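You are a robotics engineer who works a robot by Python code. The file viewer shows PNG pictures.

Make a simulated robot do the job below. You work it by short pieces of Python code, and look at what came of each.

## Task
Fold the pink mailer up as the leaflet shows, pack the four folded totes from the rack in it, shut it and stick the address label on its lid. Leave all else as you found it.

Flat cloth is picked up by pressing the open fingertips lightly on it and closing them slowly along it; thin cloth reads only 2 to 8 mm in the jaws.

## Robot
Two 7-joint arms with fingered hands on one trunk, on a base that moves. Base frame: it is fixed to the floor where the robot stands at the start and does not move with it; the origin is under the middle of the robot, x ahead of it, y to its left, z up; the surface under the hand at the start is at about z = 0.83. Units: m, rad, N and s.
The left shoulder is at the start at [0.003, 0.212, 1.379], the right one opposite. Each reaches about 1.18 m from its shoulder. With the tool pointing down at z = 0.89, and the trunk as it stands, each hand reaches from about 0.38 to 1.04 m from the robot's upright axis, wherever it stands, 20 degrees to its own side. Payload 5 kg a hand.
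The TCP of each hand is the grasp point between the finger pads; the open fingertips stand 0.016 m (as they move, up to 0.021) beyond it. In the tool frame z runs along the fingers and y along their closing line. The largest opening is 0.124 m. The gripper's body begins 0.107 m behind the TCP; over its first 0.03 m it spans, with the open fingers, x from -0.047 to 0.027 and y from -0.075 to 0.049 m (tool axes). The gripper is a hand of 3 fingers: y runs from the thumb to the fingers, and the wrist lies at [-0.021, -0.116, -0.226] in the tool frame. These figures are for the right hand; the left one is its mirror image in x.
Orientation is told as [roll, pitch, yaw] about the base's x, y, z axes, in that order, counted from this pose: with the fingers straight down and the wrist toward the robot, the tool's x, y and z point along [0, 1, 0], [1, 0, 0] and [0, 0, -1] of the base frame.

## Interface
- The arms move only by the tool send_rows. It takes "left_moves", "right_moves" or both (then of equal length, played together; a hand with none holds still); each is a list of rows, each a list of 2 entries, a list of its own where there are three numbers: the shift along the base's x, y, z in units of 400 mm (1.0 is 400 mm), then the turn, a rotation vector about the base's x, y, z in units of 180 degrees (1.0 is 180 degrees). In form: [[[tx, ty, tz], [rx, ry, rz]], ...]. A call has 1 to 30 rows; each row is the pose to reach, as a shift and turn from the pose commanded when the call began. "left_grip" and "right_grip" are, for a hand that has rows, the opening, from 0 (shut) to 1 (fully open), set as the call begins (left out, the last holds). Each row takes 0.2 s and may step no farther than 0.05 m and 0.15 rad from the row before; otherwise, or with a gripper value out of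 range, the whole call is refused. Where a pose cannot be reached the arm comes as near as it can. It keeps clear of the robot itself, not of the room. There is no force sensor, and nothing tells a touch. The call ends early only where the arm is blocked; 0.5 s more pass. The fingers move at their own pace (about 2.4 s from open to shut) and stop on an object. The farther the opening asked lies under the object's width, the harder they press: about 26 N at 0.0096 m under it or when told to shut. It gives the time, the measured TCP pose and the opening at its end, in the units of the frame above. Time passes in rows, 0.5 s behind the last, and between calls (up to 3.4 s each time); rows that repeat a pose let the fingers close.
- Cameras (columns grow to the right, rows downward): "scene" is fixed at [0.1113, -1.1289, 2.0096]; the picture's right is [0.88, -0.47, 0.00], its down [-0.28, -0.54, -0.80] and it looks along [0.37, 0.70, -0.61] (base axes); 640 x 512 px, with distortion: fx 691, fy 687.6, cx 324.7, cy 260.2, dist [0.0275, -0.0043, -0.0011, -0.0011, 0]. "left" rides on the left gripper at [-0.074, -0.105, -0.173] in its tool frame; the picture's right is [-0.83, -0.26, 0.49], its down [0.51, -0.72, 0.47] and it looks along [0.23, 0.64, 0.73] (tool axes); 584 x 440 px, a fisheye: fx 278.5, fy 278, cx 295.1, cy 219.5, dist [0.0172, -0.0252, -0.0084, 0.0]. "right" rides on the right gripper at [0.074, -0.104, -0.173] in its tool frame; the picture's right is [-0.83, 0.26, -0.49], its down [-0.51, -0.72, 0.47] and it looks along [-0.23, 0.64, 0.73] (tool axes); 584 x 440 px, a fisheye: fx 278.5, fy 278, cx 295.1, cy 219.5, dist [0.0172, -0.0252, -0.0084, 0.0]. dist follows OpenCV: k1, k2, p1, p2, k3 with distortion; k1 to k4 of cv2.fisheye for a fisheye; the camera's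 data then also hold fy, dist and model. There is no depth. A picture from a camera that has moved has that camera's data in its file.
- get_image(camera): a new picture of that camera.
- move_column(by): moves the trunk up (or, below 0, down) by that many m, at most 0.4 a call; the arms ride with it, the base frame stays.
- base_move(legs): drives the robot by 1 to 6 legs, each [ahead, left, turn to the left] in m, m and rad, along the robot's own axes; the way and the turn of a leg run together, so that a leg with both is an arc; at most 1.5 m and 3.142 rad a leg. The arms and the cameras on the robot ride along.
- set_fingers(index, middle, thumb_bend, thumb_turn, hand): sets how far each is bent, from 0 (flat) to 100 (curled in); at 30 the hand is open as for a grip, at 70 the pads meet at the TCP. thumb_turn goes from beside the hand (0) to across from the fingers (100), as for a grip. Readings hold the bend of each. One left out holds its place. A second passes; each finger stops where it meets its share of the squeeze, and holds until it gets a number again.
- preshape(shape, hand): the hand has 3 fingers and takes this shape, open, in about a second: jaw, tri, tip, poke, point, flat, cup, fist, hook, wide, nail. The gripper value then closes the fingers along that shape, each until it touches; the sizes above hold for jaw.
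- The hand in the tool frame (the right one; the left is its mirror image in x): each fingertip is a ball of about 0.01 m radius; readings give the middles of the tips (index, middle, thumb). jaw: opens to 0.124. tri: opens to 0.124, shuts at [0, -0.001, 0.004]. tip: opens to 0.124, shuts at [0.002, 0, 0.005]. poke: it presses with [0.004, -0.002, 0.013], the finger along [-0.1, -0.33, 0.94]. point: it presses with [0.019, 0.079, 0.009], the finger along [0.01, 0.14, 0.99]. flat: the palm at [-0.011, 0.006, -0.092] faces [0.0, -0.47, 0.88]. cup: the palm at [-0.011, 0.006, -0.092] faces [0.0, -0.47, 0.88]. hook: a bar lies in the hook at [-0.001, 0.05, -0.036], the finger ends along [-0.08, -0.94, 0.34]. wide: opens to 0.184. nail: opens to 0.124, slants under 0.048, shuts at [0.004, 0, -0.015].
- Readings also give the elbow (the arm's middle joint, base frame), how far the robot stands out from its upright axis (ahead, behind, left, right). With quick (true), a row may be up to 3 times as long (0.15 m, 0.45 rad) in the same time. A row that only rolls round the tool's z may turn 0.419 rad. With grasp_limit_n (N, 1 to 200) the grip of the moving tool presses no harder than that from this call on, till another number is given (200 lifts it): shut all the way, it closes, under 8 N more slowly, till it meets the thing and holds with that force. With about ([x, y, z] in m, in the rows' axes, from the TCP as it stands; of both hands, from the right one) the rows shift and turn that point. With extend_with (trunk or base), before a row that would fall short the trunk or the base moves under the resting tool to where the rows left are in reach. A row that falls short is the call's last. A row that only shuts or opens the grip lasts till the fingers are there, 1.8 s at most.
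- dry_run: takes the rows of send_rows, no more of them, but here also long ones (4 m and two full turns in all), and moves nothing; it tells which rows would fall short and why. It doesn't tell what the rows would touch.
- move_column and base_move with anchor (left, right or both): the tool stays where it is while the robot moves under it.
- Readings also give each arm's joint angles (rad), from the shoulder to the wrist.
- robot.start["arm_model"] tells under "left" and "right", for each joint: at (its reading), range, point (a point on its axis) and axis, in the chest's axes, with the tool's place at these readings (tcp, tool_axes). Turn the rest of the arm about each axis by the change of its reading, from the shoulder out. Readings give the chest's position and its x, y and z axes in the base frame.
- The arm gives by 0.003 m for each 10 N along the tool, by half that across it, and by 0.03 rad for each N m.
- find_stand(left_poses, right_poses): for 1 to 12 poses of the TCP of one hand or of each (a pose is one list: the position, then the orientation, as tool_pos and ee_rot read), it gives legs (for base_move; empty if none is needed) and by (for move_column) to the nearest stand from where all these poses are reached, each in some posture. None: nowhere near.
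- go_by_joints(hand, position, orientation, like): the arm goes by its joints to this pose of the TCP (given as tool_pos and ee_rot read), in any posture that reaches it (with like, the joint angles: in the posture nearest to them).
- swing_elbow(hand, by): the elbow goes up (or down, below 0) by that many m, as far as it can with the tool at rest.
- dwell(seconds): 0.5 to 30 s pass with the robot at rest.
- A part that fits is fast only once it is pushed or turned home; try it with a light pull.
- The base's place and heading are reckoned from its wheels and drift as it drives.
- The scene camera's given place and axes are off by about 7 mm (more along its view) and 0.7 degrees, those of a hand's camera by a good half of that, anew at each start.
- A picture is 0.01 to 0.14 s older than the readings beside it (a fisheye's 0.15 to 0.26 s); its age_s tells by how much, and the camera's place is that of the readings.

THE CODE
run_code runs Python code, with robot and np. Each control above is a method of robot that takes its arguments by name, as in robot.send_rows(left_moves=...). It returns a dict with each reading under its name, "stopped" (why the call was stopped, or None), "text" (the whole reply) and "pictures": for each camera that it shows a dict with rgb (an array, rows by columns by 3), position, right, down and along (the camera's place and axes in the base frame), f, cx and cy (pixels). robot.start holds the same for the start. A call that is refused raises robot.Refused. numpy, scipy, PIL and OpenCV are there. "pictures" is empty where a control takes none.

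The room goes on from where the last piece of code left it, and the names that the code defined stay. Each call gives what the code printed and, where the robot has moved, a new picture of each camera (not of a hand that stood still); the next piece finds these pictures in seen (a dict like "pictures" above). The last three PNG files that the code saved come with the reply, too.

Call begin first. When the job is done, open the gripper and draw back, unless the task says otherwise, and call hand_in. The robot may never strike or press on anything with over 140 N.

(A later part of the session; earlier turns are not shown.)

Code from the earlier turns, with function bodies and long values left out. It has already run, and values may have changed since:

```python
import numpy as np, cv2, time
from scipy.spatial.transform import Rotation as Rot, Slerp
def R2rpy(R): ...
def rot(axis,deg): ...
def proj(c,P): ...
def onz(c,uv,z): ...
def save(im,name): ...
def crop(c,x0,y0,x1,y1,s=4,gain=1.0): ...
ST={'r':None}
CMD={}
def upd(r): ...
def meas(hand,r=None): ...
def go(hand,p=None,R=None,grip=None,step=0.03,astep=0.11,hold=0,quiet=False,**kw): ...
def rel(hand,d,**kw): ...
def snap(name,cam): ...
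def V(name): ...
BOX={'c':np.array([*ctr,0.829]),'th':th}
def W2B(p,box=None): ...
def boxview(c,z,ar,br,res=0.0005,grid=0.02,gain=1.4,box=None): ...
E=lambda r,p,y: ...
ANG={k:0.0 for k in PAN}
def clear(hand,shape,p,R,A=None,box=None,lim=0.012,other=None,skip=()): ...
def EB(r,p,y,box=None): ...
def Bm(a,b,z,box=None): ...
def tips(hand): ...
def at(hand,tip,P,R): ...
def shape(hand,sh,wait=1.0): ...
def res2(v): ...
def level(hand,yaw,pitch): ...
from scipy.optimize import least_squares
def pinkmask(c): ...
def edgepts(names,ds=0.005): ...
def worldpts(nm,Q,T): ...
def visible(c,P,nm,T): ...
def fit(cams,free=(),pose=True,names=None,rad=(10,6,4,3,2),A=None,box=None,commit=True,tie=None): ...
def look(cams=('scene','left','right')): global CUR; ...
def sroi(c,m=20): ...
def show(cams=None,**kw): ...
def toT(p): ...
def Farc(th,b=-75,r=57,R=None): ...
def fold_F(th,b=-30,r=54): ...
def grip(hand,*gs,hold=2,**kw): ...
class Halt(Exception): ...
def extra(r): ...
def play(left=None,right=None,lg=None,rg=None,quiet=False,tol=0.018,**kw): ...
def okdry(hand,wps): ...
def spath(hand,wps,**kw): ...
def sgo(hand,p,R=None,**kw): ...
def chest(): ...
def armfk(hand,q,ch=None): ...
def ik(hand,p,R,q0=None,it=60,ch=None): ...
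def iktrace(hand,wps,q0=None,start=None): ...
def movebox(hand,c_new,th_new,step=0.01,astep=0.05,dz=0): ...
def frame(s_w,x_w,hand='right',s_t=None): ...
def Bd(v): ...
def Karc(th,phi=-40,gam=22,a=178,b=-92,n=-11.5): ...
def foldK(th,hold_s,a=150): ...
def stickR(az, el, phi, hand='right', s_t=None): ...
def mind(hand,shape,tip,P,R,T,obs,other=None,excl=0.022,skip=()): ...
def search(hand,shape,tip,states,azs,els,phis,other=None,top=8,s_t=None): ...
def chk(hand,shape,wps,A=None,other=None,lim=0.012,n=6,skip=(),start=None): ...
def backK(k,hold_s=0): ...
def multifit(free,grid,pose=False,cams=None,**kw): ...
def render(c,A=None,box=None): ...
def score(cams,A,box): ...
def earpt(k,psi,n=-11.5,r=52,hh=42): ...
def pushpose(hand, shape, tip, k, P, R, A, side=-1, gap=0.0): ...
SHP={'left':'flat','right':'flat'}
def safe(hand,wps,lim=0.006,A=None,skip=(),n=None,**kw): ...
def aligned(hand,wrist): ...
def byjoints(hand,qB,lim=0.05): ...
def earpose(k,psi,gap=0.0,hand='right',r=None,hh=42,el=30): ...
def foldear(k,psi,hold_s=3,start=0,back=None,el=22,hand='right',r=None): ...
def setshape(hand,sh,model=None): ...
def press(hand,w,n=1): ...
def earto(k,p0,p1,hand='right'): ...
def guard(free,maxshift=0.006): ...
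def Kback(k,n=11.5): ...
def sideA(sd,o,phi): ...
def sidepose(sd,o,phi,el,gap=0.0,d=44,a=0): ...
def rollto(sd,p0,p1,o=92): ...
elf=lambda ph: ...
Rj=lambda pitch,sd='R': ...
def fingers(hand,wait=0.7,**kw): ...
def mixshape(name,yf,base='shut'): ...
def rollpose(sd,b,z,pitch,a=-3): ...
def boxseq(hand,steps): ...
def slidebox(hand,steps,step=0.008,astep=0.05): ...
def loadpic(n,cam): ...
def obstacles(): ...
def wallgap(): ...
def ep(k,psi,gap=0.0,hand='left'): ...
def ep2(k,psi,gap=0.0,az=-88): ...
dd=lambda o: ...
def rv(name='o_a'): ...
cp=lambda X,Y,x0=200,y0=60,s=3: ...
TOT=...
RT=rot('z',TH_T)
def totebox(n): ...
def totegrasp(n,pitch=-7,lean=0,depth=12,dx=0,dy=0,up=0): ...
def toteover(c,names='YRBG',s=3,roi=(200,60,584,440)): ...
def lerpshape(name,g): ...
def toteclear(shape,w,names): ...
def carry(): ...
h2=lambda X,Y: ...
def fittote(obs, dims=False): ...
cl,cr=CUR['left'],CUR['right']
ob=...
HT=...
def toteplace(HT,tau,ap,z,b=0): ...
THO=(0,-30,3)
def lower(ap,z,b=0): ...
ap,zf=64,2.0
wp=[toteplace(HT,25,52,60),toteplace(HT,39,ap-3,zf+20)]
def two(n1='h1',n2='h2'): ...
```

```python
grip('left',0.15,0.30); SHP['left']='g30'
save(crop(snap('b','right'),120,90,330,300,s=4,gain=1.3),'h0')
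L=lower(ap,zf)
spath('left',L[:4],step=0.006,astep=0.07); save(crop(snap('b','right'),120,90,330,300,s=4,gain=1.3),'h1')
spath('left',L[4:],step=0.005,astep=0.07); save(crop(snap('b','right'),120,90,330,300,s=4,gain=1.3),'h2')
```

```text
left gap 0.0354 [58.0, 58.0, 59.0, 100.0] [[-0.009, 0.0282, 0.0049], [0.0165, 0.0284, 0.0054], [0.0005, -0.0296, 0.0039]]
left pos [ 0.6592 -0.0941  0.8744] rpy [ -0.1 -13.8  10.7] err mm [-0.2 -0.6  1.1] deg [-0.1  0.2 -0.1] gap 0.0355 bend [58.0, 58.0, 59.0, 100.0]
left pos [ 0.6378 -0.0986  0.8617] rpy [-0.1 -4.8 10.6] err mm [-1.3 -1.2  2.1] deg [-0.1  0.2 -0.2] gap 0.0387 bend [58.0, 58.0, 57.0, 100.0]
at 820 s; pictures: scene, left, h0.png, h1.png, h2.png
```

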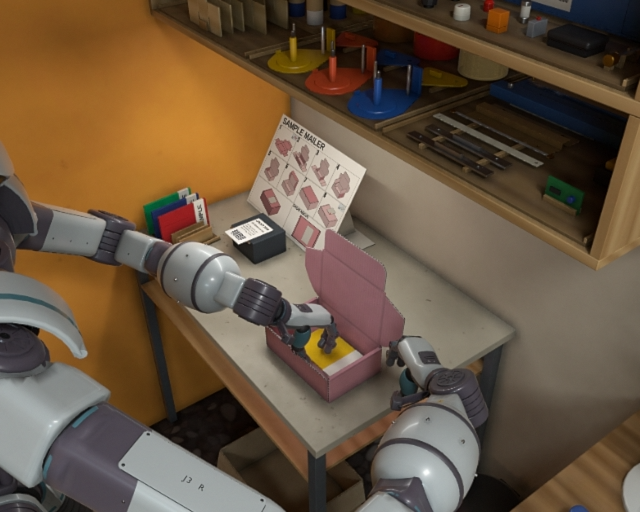

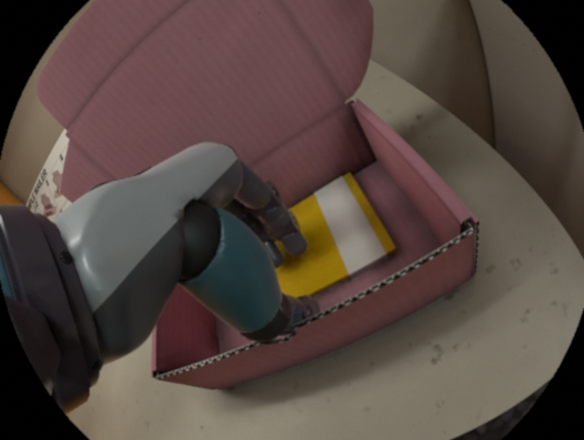

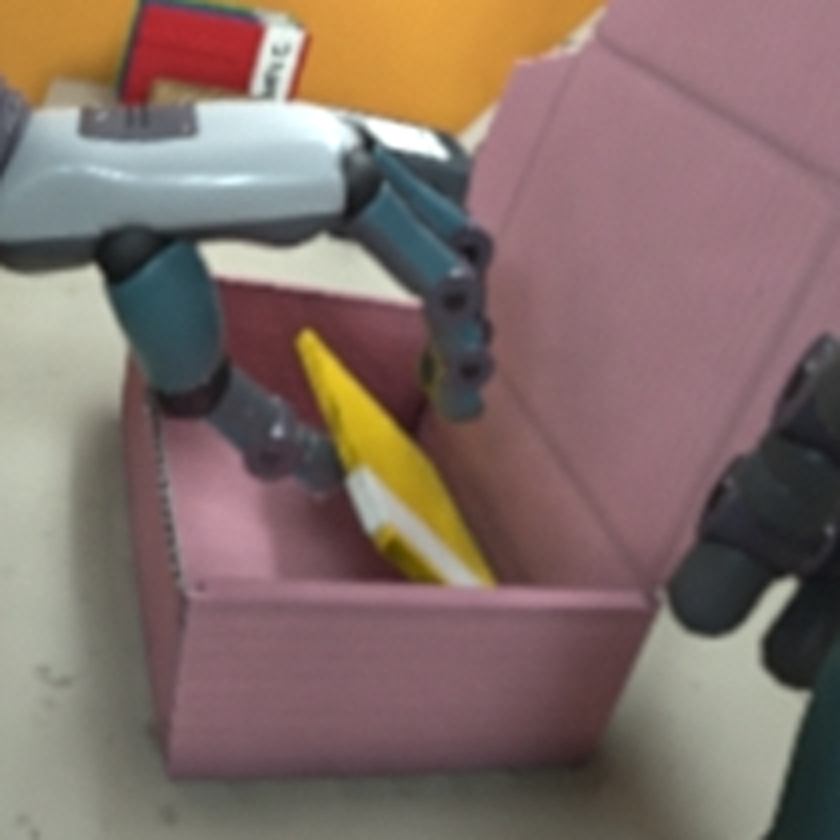

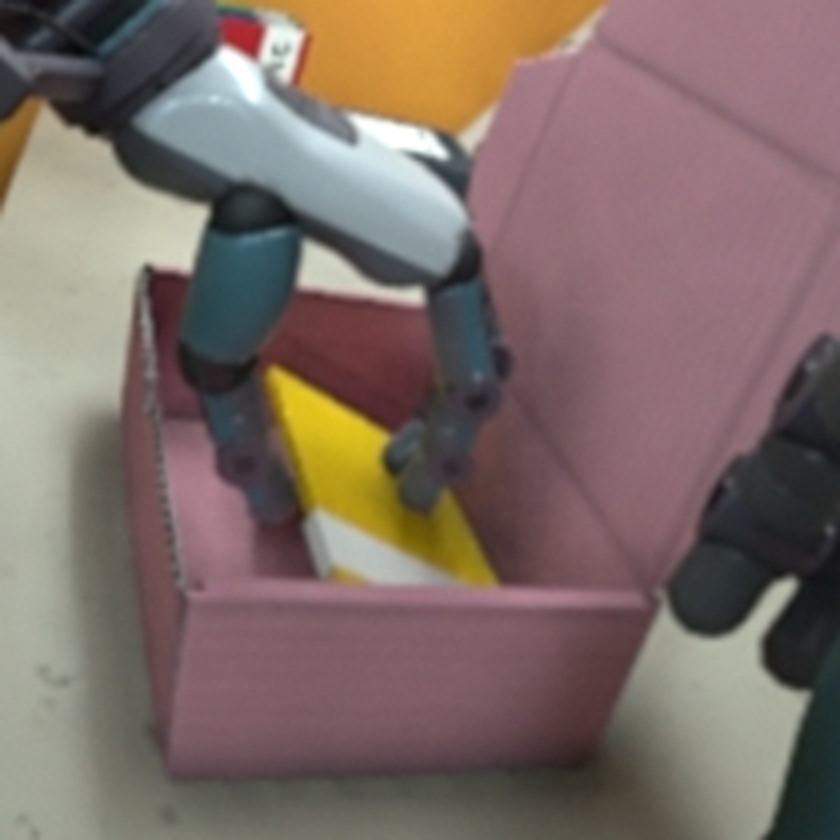

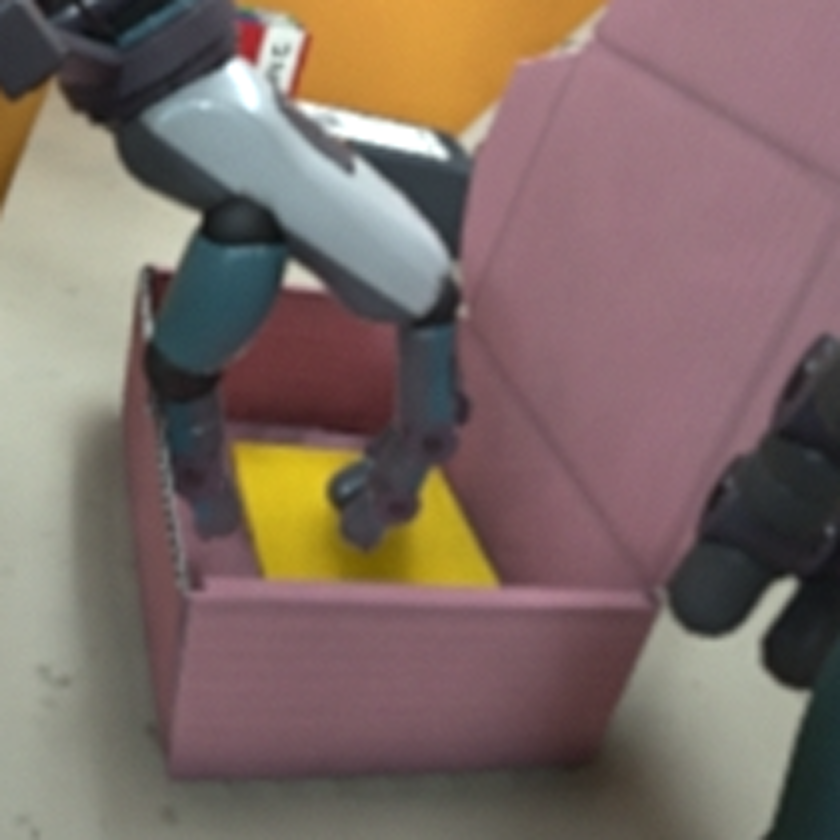

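```python
p,R=CMD['left']
spath('left',[(p+Bd([0.004,0,0.03]),R),(Bm(-20,0,150),EB(0,-12,0))],step=0.02); upd(robot.dwell(seconds=0.5))
guard(['F','K','lid']); save(boxview(CUR['left'],0.009,(-0.1,0.1),(-0.14,0.14),res=0.0004),'h0'); save(boxview(CUR['scene'],0.009,(-0.1,0.1),(-0.14,0.14),res=0.0004),'h1')
def back(n):
    spath('left',[(np.array([0.555,0.16,1.0]),E(0,-12,45)),(np.array([0.53,0.36,1.0]),E(0,-10,80)),totegrasp(n,-6,up=70,dy=-25,dx=-40)],lg=None,step=0.035,astep=0.13) if 0 else None
    wp=[(np.array([0.555,0.16,1.0]),E(0,-12,45)),(np.array([0.51,0.36,1.0]),E(0,-10,75)),(np.array([0.47,0.53,1.0]),E(0,0,85))]
    safe('left',wp,step=0.03,astep=0.12); wallgap(); upd(robot.dwell(seconds=0.7))
back('R'); c=snap('rk5','left'); save(toteover(c,'RBG'),'h2')
```

```text
left pos [ 0.6365 -0.0981  0.9817] rpy [ -0.1 -11.8  10.7] err mm [-0.4 -0.3  1.2] deg [-0.1  0.2 -0.1] gap 0.0387 bend [58.0, 58.0, 57.0, 100.0]
fit: c [ 0.6578 -0.0942  0.8305] th 10.70 {'F': 87.0, 'K': 87.5, 'lid': -1.2} n 2505 med px 0.49 shift [ 1.3 -0.1 -0.1]
left pos [0.47   0.5278 0.9996] rpy [ 0.1  0.2 85. ] err mm [ 0.  -2.2 -0.4] deg [-0.2  0.1  0. ] gap 0.0387 bend [58.0, 58.0, 57.0, 100.0]
elbow [0.0434 0.4963 1.4072] wall gap 0.022
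at 828 s; pictures: scene, left, h0.png, h1.png, h2.png
```

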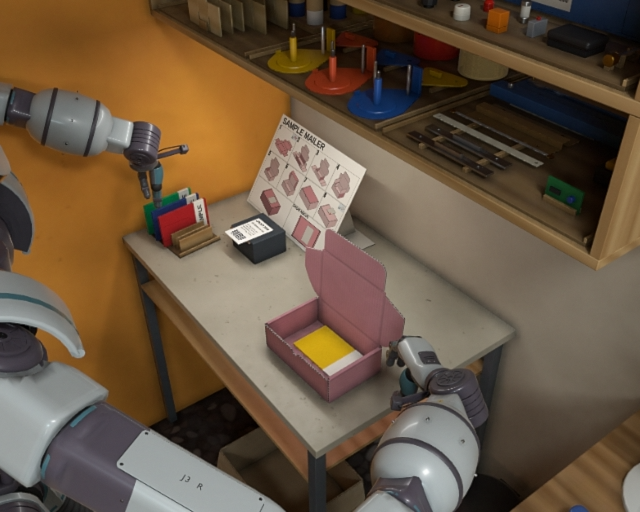

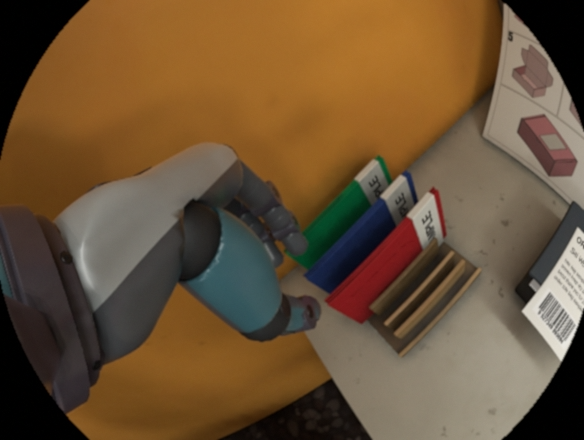

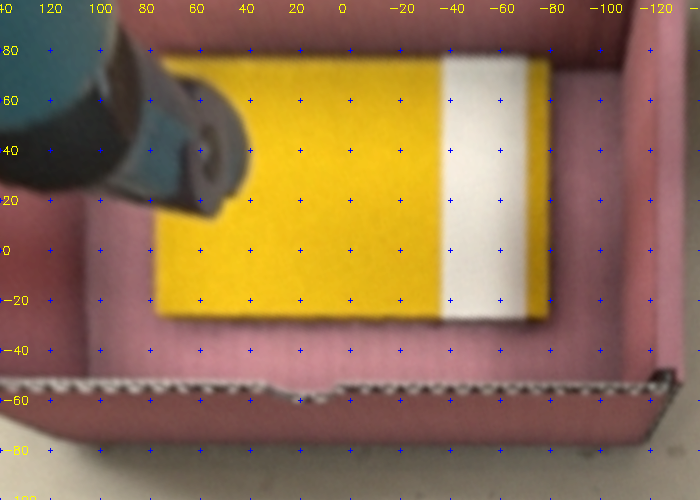

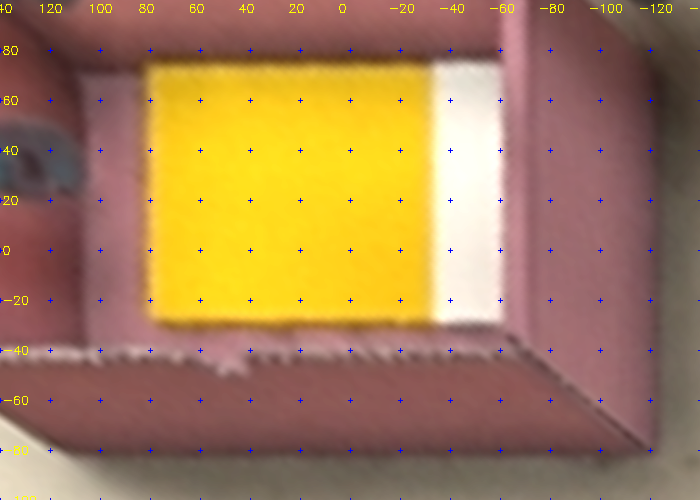

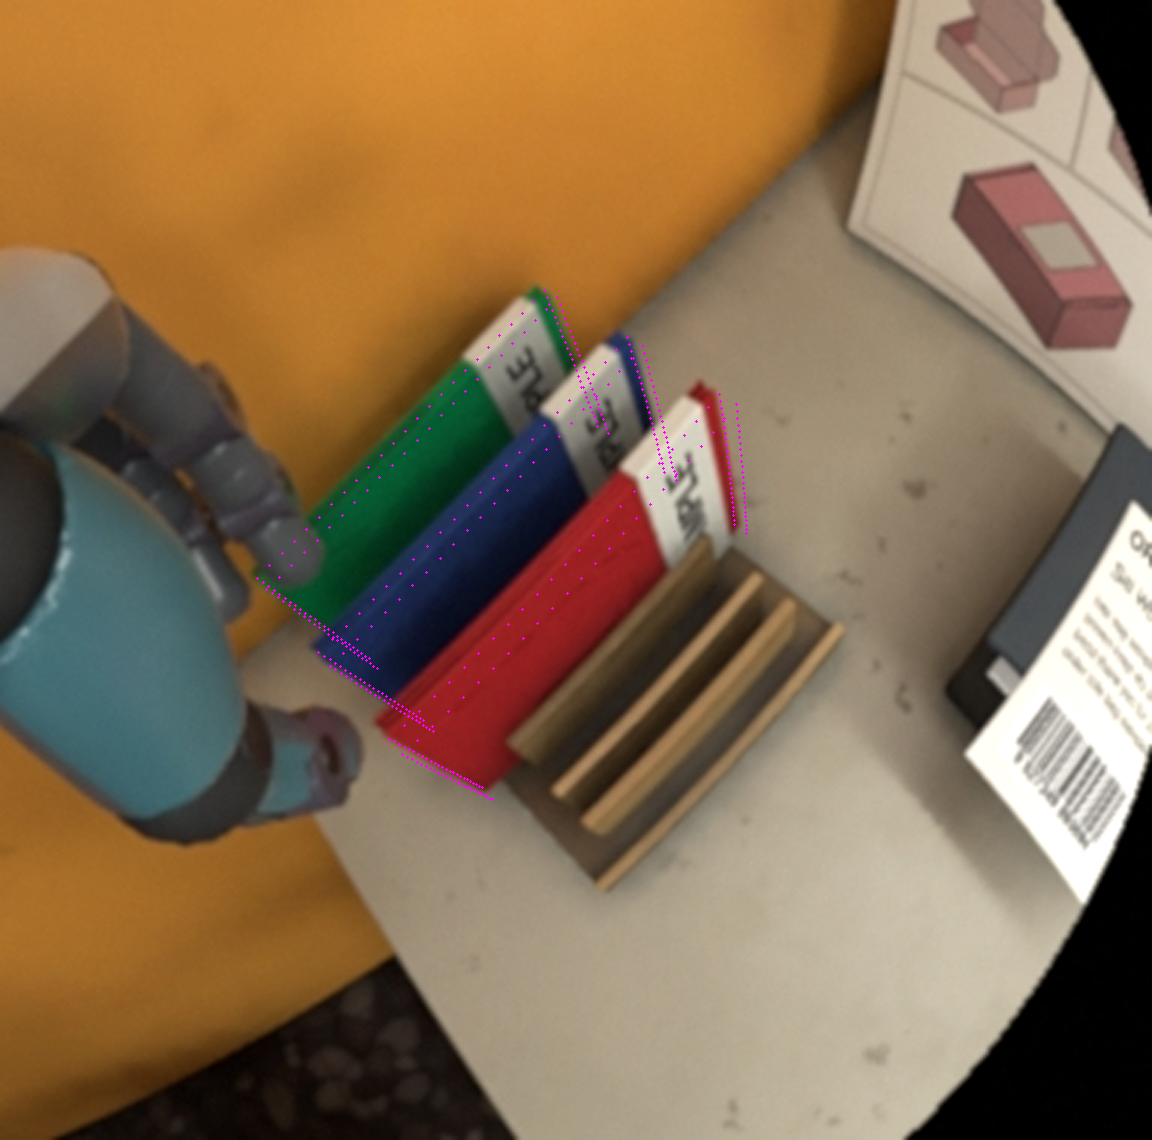

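```python
def remeas(c,d):
    for n,pts in d.items():
        P=np.array([onz(c,cp(*q),0.937)[0] for q in pts]); Q=(P-TOT[n])@RT*1000; print(n,Q[:,:2].round(1).tolist())
remeas(c,{'R':[(699,381),(716,391),(373,722),(386,735)],'B':[(619,330),(636,341),(311,648),(323,661)],'G':[(536,287),(550,295)]})
print(toT(onz(c,cp(603,892),0.8305)[0]),toT(onz(V('rk2'),cp(638,891),0.8305)[0]), toT(onz(c,cp(964,752),0.904)[0]),toT(onz(V('rk2'),cp(988,736),0.904)[0]))
```

```text
R [[77.0, 12.6], [77.3, 5.4], [-77.6, 11.9], [-77.1, 5.4]]
B [[77.8, 8.4], [77.5, 0.0], [-78.1, 7.1], [-77.8, -0.1]]
G [[76.7, 7.7], [76.6, 0.0]]
[ 87.4 774.7   0. ] [ 88.9 770.1   0. ] [207.1 716.9  73.5] [207.3 717.2  73.5]
at 828 s; pictures: none, as the robot has not moved
```

```python
for n_ in 'RBG': TOT[n_]=TOT[n_]+RT@np.array([0,0.0038,0])
n='R'
grip('left',0.16); SHP['left']='g16'
spath('left',[totegrasp(n,-6,up=50,dy=3),totegrasp(n,-6,up=26,dy=3)],step=0.015); wallgap()
print(((tips('left')-TOT[n])@RT*1000).round(1))
spath('left',[totegrasp(n,-6,up=11,dy=3),totegrasp(n,-6,up=0,dy=-1.5)],step=0.004)
print(((tips('left')-TOT[n])@RT*1000).round(1))
c=snap('h1','left'); save(toteover(c,'RBG'),'h1')
go('left',grip=0.0,hold=5,grasp_limit_n=16); SHP['left']='g06'
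print(((tips('left')-TOT[n])@RT*1000).round(1))
rel('left',[0,0,0.02],step=0.005)
c=snap('h2','left'); save(toteover(c,'BG'),'h2')
```

```text
left gap 0.0196 [63.0, 64.0, 63.0, 100.0] [[-0.0084, 0.0203, 0.0047], [0.0158, 0.0203, 0.0048], [-0.0006, -0.0204, 0.003]]
left pos [0.545  0.5373 0.9556] rpy [ -0.2  -5.9 103.2] err mm [ 0.2 -1.8  0.3] deg [-0.  -0.2  0.1] gap 0.0198 bend [63.0, 64.0, 63.0, 100.0]
elbow [0.1259 0.4684 1.2582] wall gap 0.062
[[  9.7  21.4  16. ]
 [-14.5  21.4  15.8]
 [  1.  -19.8  14.1]]
left pos [0.5445 0.5359 0.9395] rpy [  0.   -7.4 103.2] err mm [-1.3  1.2 10.2] deg [1.4 0.3 0.1] gap 0.0207 bend [63.0, 63.0, 63.0, 100.0]
[[  8.9  20.2   0.5]
 [-15.9  19.8   0.7]
 [  0.2 -20.9  -2.6]]
left pos [0.5454 0.5353 0.9281] rpy [ -0.2  -6.  103.2] err mm [-0.4  0.6 -1.2] deg [ 0.  -0.2  0.1] gap 0.0033 bend [70.0, 70.0, 67.0, 100.0]
[[  9.2   8.7 -12.9]
 [-13.8   9.3 -12.8]
 [  1.7 -16.3 -13.7]]
left pos [0.5446 0.5338 0.9498] rpy [ -0.2  -6.  103.2] err mm [-1.2 -0.9  0.5] deg [ 0.  -0.2  0.1] gap 0.0033 bend [70.0, 70.0, 67.0, 100.0]
at 839 s; pictures: scene, left, h1.png, h2.png
```

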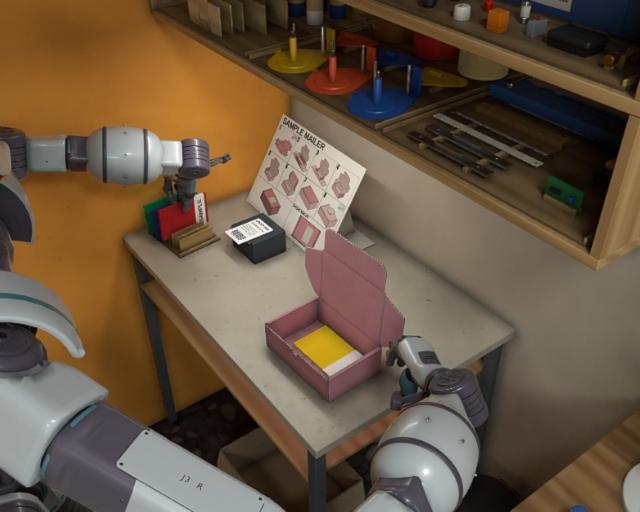

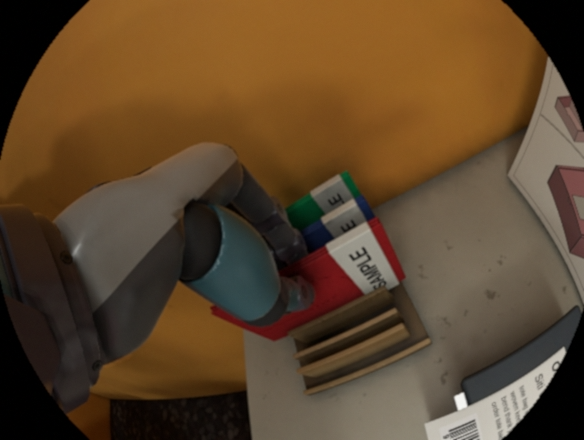

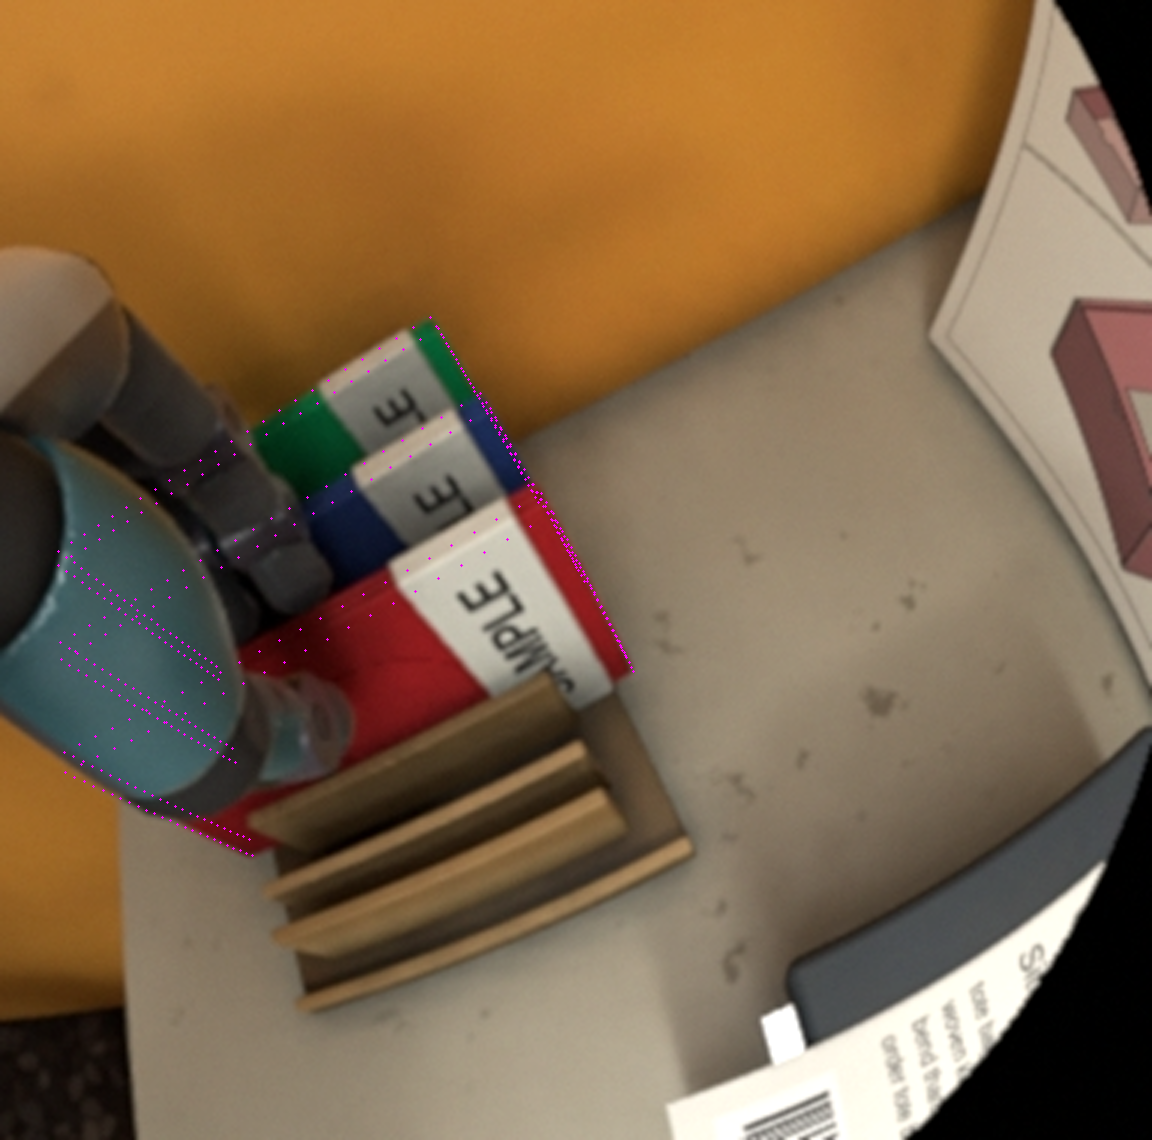

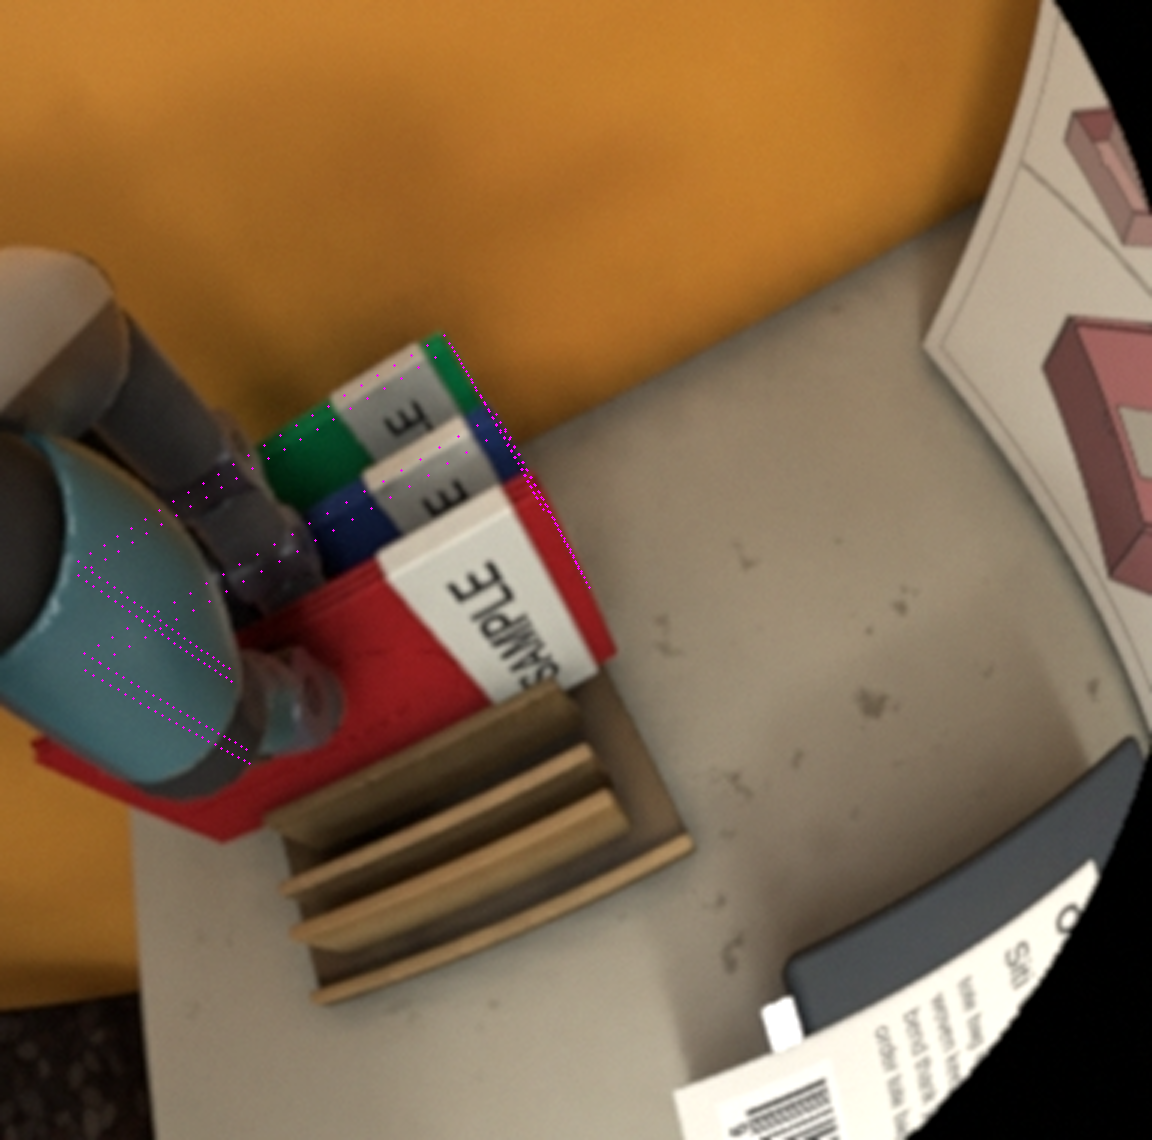

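```python
rel('left',[0,0,0.075],step=0.015)
spath('left',carry(),step=0.025,astep=0.1); upd(robot.dwell(seconds=0.5))
c=snap('a','left'); save(crop(c,200,60,584,440,s=3,gain=1.3),'h0')
def helddots(c,HT,s=3,roi=(200,60,584,440)):
    im=crop(c,*roi,s=s,gain=1.3).copy(); p,R=meas('left')
    for sy in (-1,1):
        Q=(np.array([[-1,sy,-1],[-1,sy,0],[1,sy,0],[1,sy,-1],[-1,sy,-1]])*[0.077,0.0035,0.0995]@HT[0].T+HT[1])@R.T+p
        Q=np.vstack([np.linspace(Q[i],Q[i+1],25) for i in range(4)])
        for u,v in (proj(c,Q)-roi[:2]+0.5)*s-0.5: cv2.circle(im,(int(u),int(v)),1,(0,255,255),-1)
    return im
save(helddots(c,HT),'h0'); save(helddots(snap('b','right'),HT,5,(120,50,330,260)),'h1')
```

```text
left pos [0.5462 0.5341 1.0249] rpy [ -0.2  -6.  103.2] err mm [ 0.4 -0.6  0.6] deg [ 0.  -0.2  0.1] gap 0.0026 bend [70.0, 69.0, 67.0, 100.0]
left pos [ 0.637  -0.0982  1.0265] rpy [  0.  -20.   10.7] err mm [-1.1 -0.2  1. ] deg [-0.  0.  0.] gap 0.0038 bend [70.0, 70.0, 67.0, 100.0]
at 847 s; pictures: scene, left, h0.png, h1.png
```

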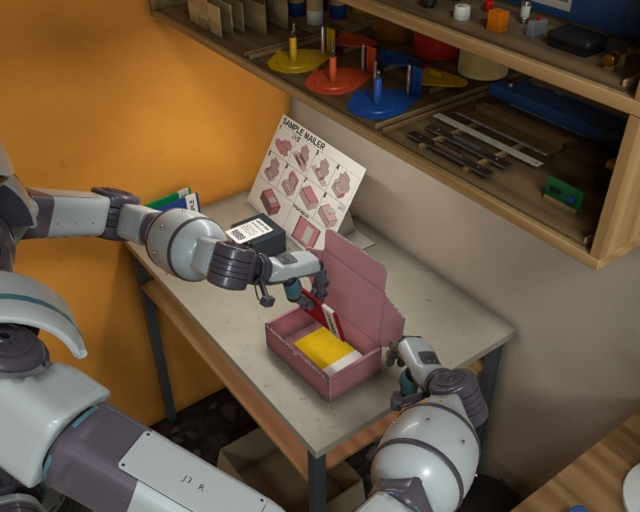

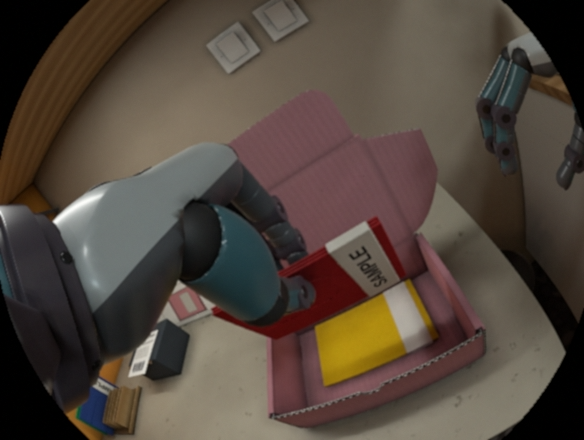

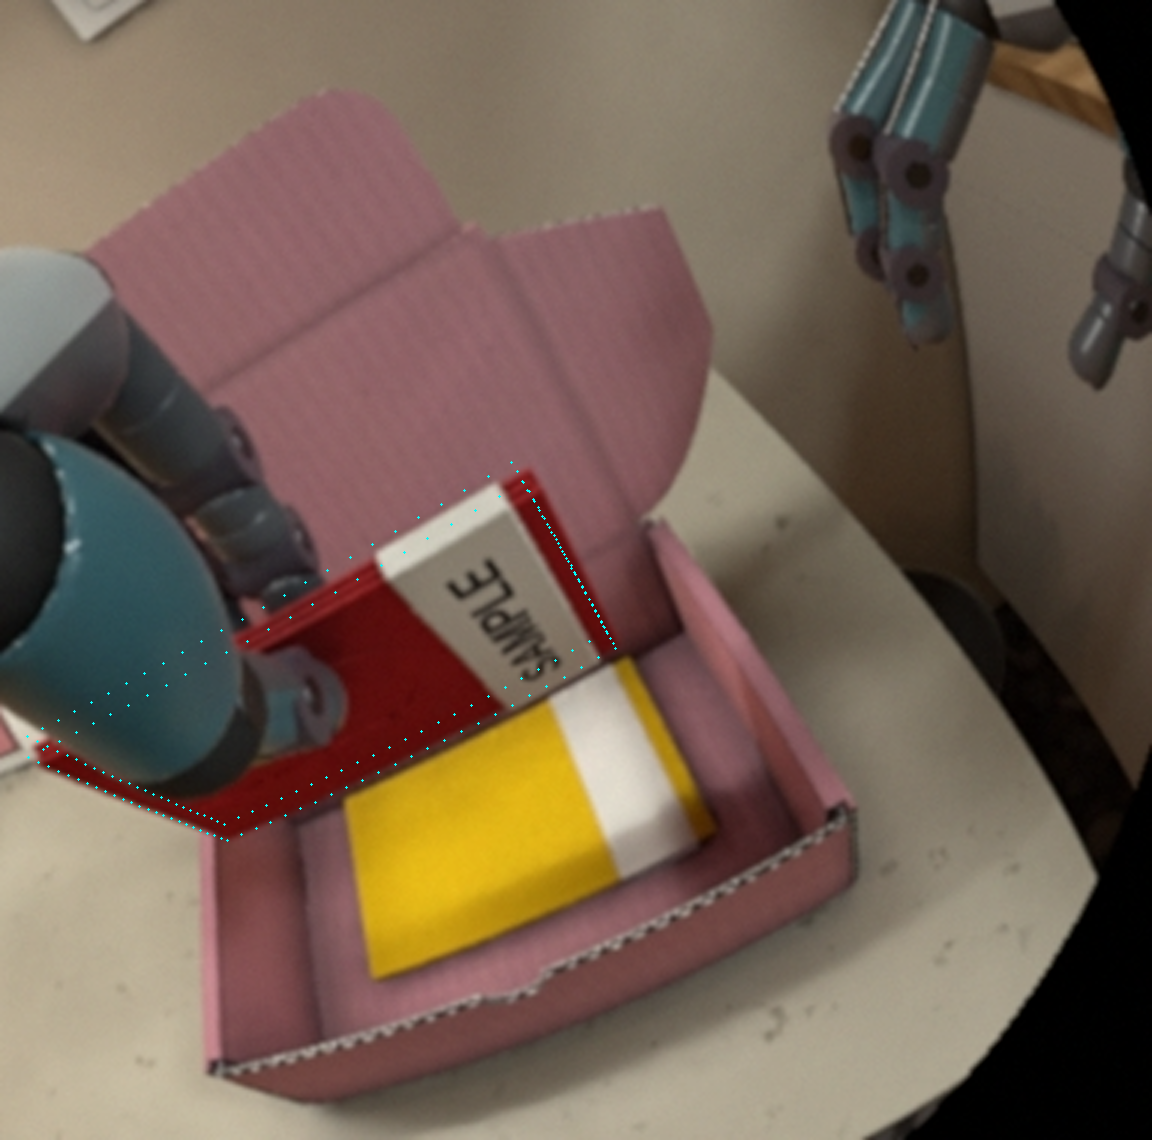

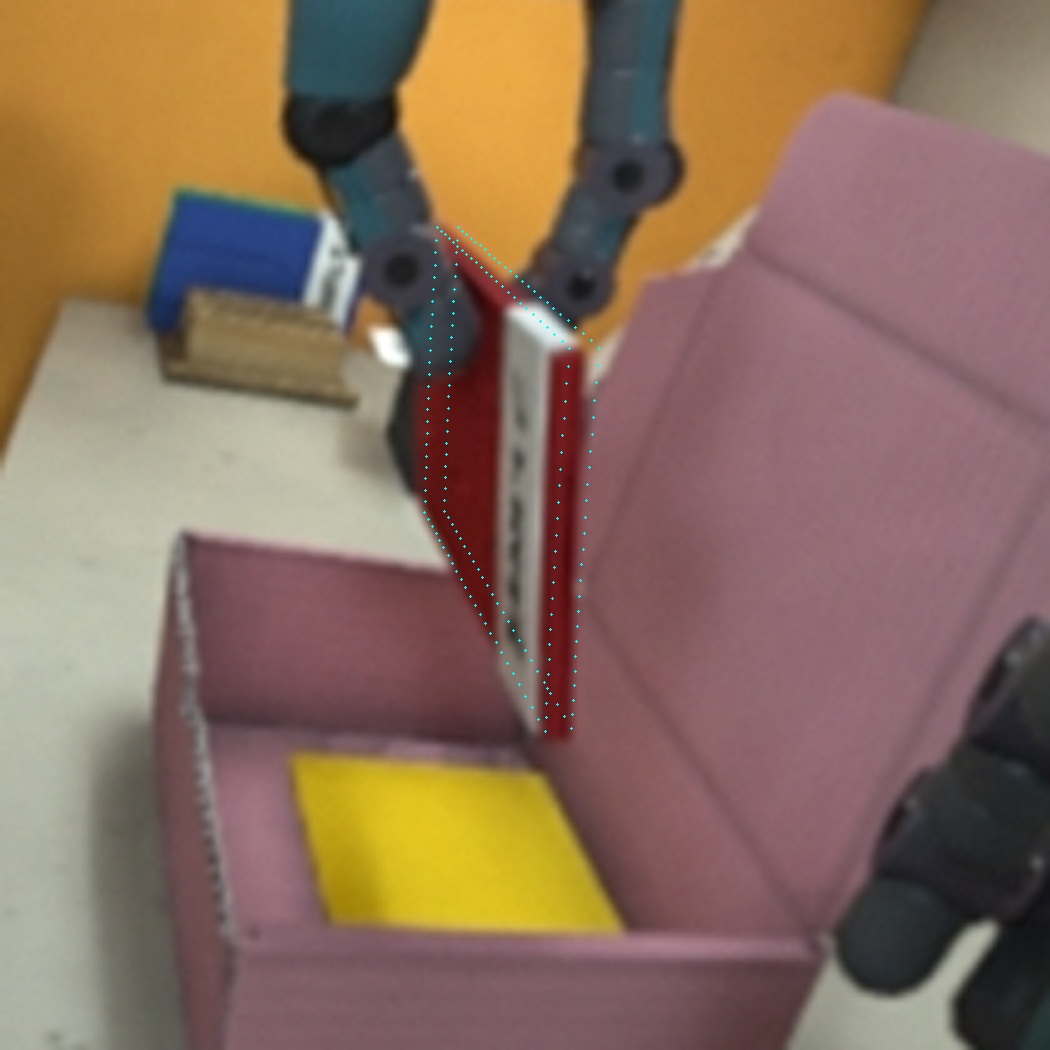

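```python
def lay(HT,ap,zf):
    spath('left',[toteplace(HT,25,52,zf+58),toteplace(HT,39,ap-3,zf+20)],step=0.02,quiet=True); spath('left',[toteplace(HT,39,ap,zf+1.5)],step=0.005)
    grip('left',0.15,0.30); SHP['left']='g30'
    L=lower(ap+2,zf)
    spath('left',L[:4],step=0.006,astep=0.07,quiet=True); spath('left',L[4:],step=0.005,astep=0.07)
    save(crop(snap('b','right'),120,90,330,300,s=4,gain=1.3),'h0')
    p,R=CMD['left']
    spath('left',[(p+Bd([0.004,0,0.03]),R),(Bm(-20,0,150),EB(0,-12,0))],step=0.02,quiet=True); upd(robot.dwell(seconds=0.5))
    guard(['F','K','lid']); save(boxview(CUR['left'],(zf+7.5)/1000,(-0.1,0.1),(-0.14,0.14),res=0.0004),'h1')
lay(HT,63,9.5)
back('B'); c=snap('rk6','left'); save(toteover(c,'BG'),'h2')
```

```text
left pos [ 0.667  -0.0974  0.9115] rpy [  0.5 -44.9  10.4] err mm [-0.8 -1.6 -0.2] deg [-0.1  0.1  0. ] gap 0.002 bend [70.0, 70.0, 68.0, 100.0]
left gap 0.0378 [58.0, 58.0, 59.0, 100.0] [[-0.0091, 0.027, 0.0053], [0.0156, 0.0293, 0.0053], [0.0015, -0.0317, 0.0045]]
left pos [ 0.6406 -0.0988  0.8678] rpy [-0.1 -5.2 10.7] err mm [-0.7 -1.5  0.7] deg [-0.  -0.2  0. ] gap 0.0361 bend [60.0, 58.0, 59.0, 100.0]
fit: c [ 0.6567 -0.0951  0.8305] th 10.92 {'F': 87.0, 'K': 87.5, 'lid': -1.2} n 2447 med px 0.49 shift [-1.1 -0.8  0.2]
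left pos [0.4681 0.5315 0.9998] rpy [ 0.2  0.2 84.8] err mm [-1.9  1.5 -0.2] deg [-0.2  0.2 -0.2] gap 0.0354 bend [58.0, 58.0, 58.0, 100.0]
elbow [0.0408 0.4969 1.4064] wall gap 0.021
at 865 s; pictures: scene, left, h0.png, h1.png, h2.png
```

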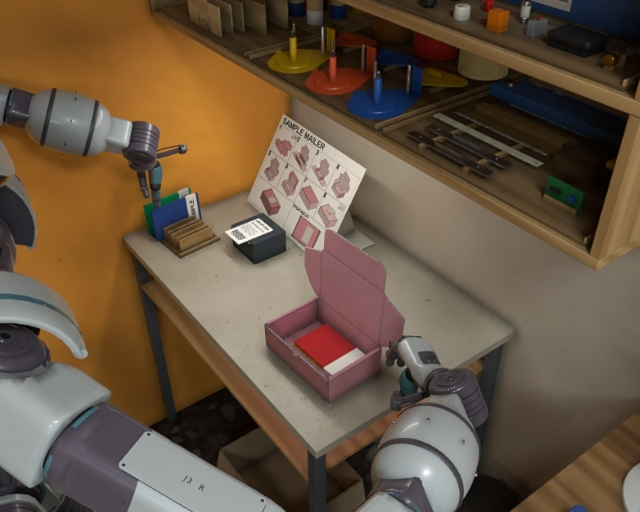

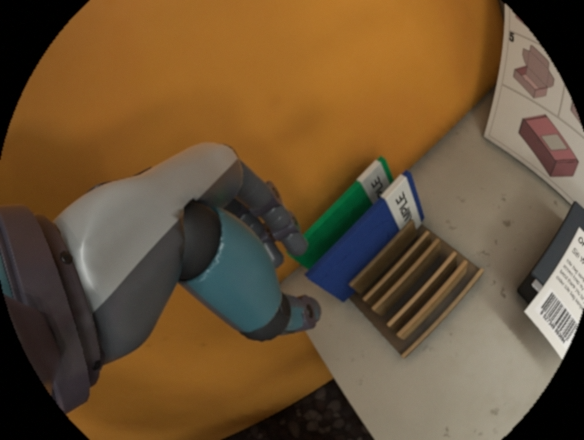

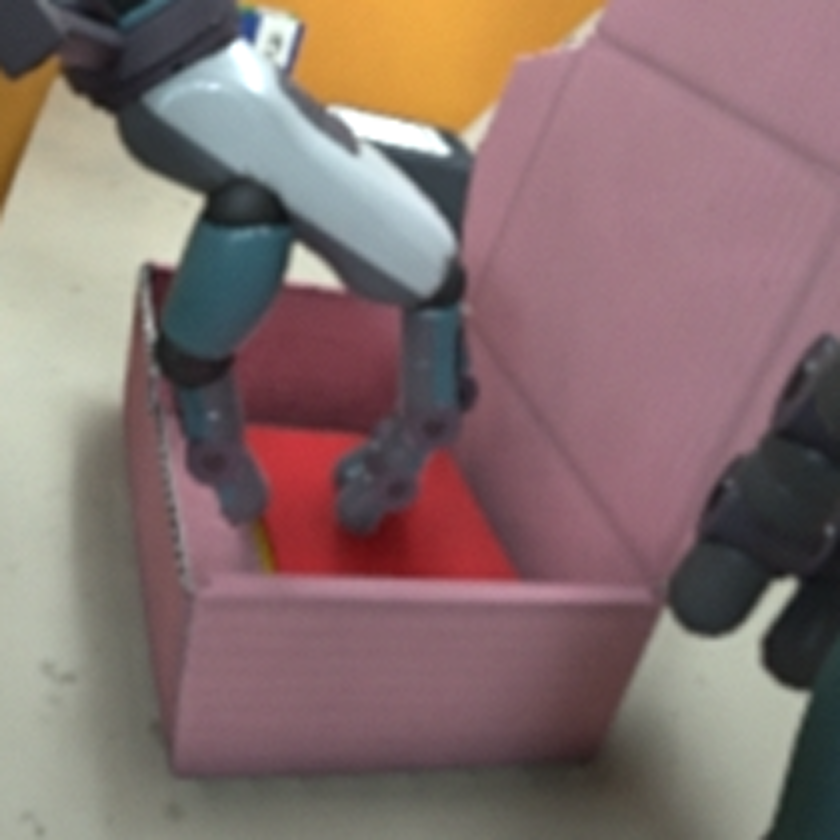

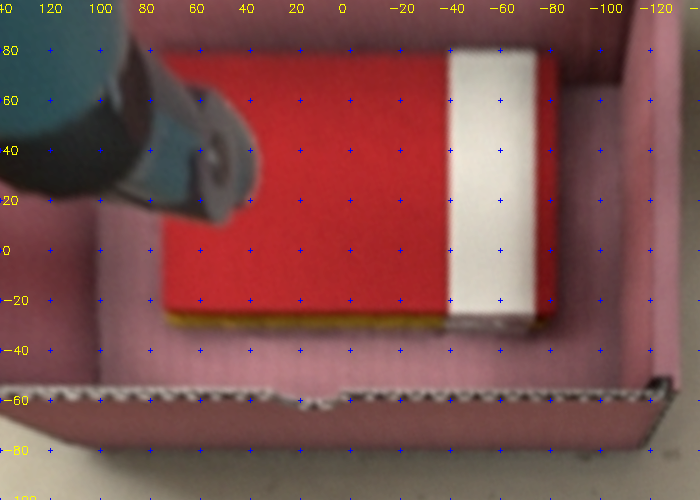

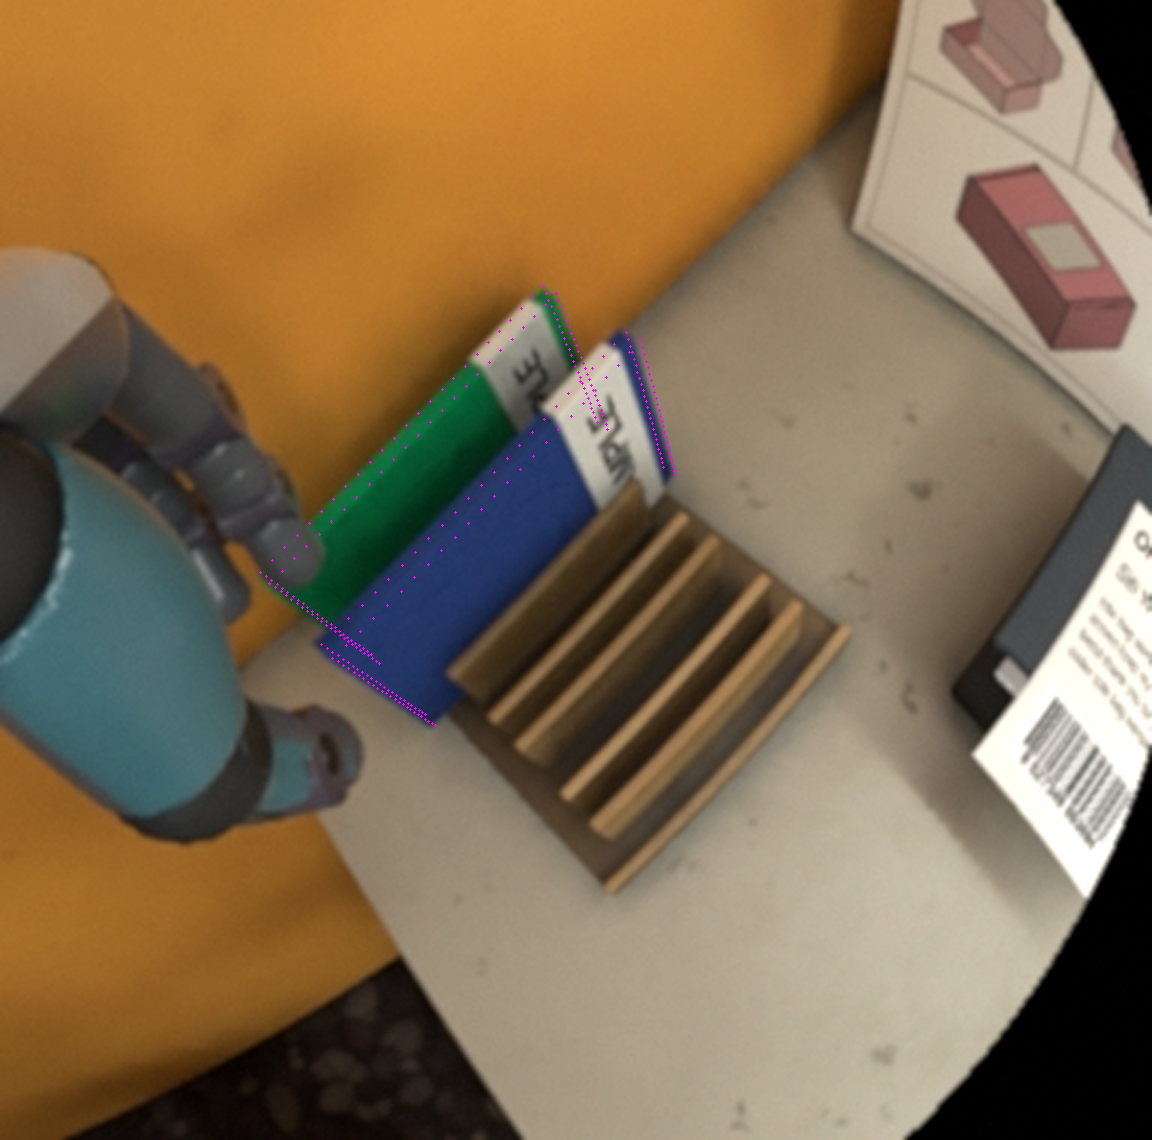

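```python
remeas(c,{'B':[(620,328),(635,338),(315,643),(327,656)],'G':[(541,287),(555,297)]})
n='B'
grip('left',0.16); SHP['left']='g16'
spath('left',[totegrasp(n,-9,up=50,dy=0),totegrasp(n,-9,up=26,dy=0)],step=0.015); wallgap()
print(((tips('left')-TOT[n])@RT*1000).round(1))
spath('left',[totegrasp(n,-9,up=13,dy=0),totegrasp(n,-9,up=8,dy=-4.5)],step=0.004)
print(((tips('left')-TOT[n])@RT*1000).round(1))
spath('left',[totegrasp(n,-9,up=0,dy=-5)],step=0.004)
print(((tips('left')-TOT[n])@RT*1000).round(1))
c=snap('h1','left'); save(toteover(c,'BG'),'h1')
```

```text
B [[77.2, 6.6], [76.8, -1.0], [-78.4, 6.0], [-78.1, -1.2]]
G [[76.4, 4.2], [75.6, -4.2]]
left gap 0.0209 [64.0, 64.0, 63.0, 100.0] [[-0.0089, 0.0189, 0.0049], [0.0153, 0.0189, 0.0053], [-0.0001, -0.0195, 0.0032]]
left pos [0.5348 0.5776 0.9551] rpy [  0.2  -8.9 103. ] err mm [-1.4  1.  -0.1] deg [-0.1  0.2 -0. ] gap 0.0202 bend [64.0, 63.0, 63.0, 100.0]
elbow [0.1259 0.4785 1.2751] wall gap 0.052
[[  9.3  20.1  16.2]
 [-15.7  20.3  16.6]
 [  0.7 -19.8  12.4]]
left pos [0.5364 0.5715 0.9372] rpy [  0.2  -8.9 103. ] err mm [-0.8 -0.7 -0. ] deg [-0.1  0.2 -0. ] gap 0.0202 bend [64.0, 63.0, 63.0, 100.0]
[[  9.5  13.8  -1.7]
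 [-15.5  13.9  -1.3]
 [  0.8 -26.1  -5.5]]
left pos [0.5364 0.5717 0.9292] rpy [  0.2  -8.9 103. ] err mm [-0.9  0.  -0. ] deg [-0.1  0.2 -0. ] gap 0.0196 bend [64.0, 64.0, 63.0, 100.0]
[[  9.5  14.   -9.7]
 [-15.5  14.1  -9.3]
 [  0.9 -25.9 -13.5]]
at 871 s; pictures: scene, left, h1.png
```

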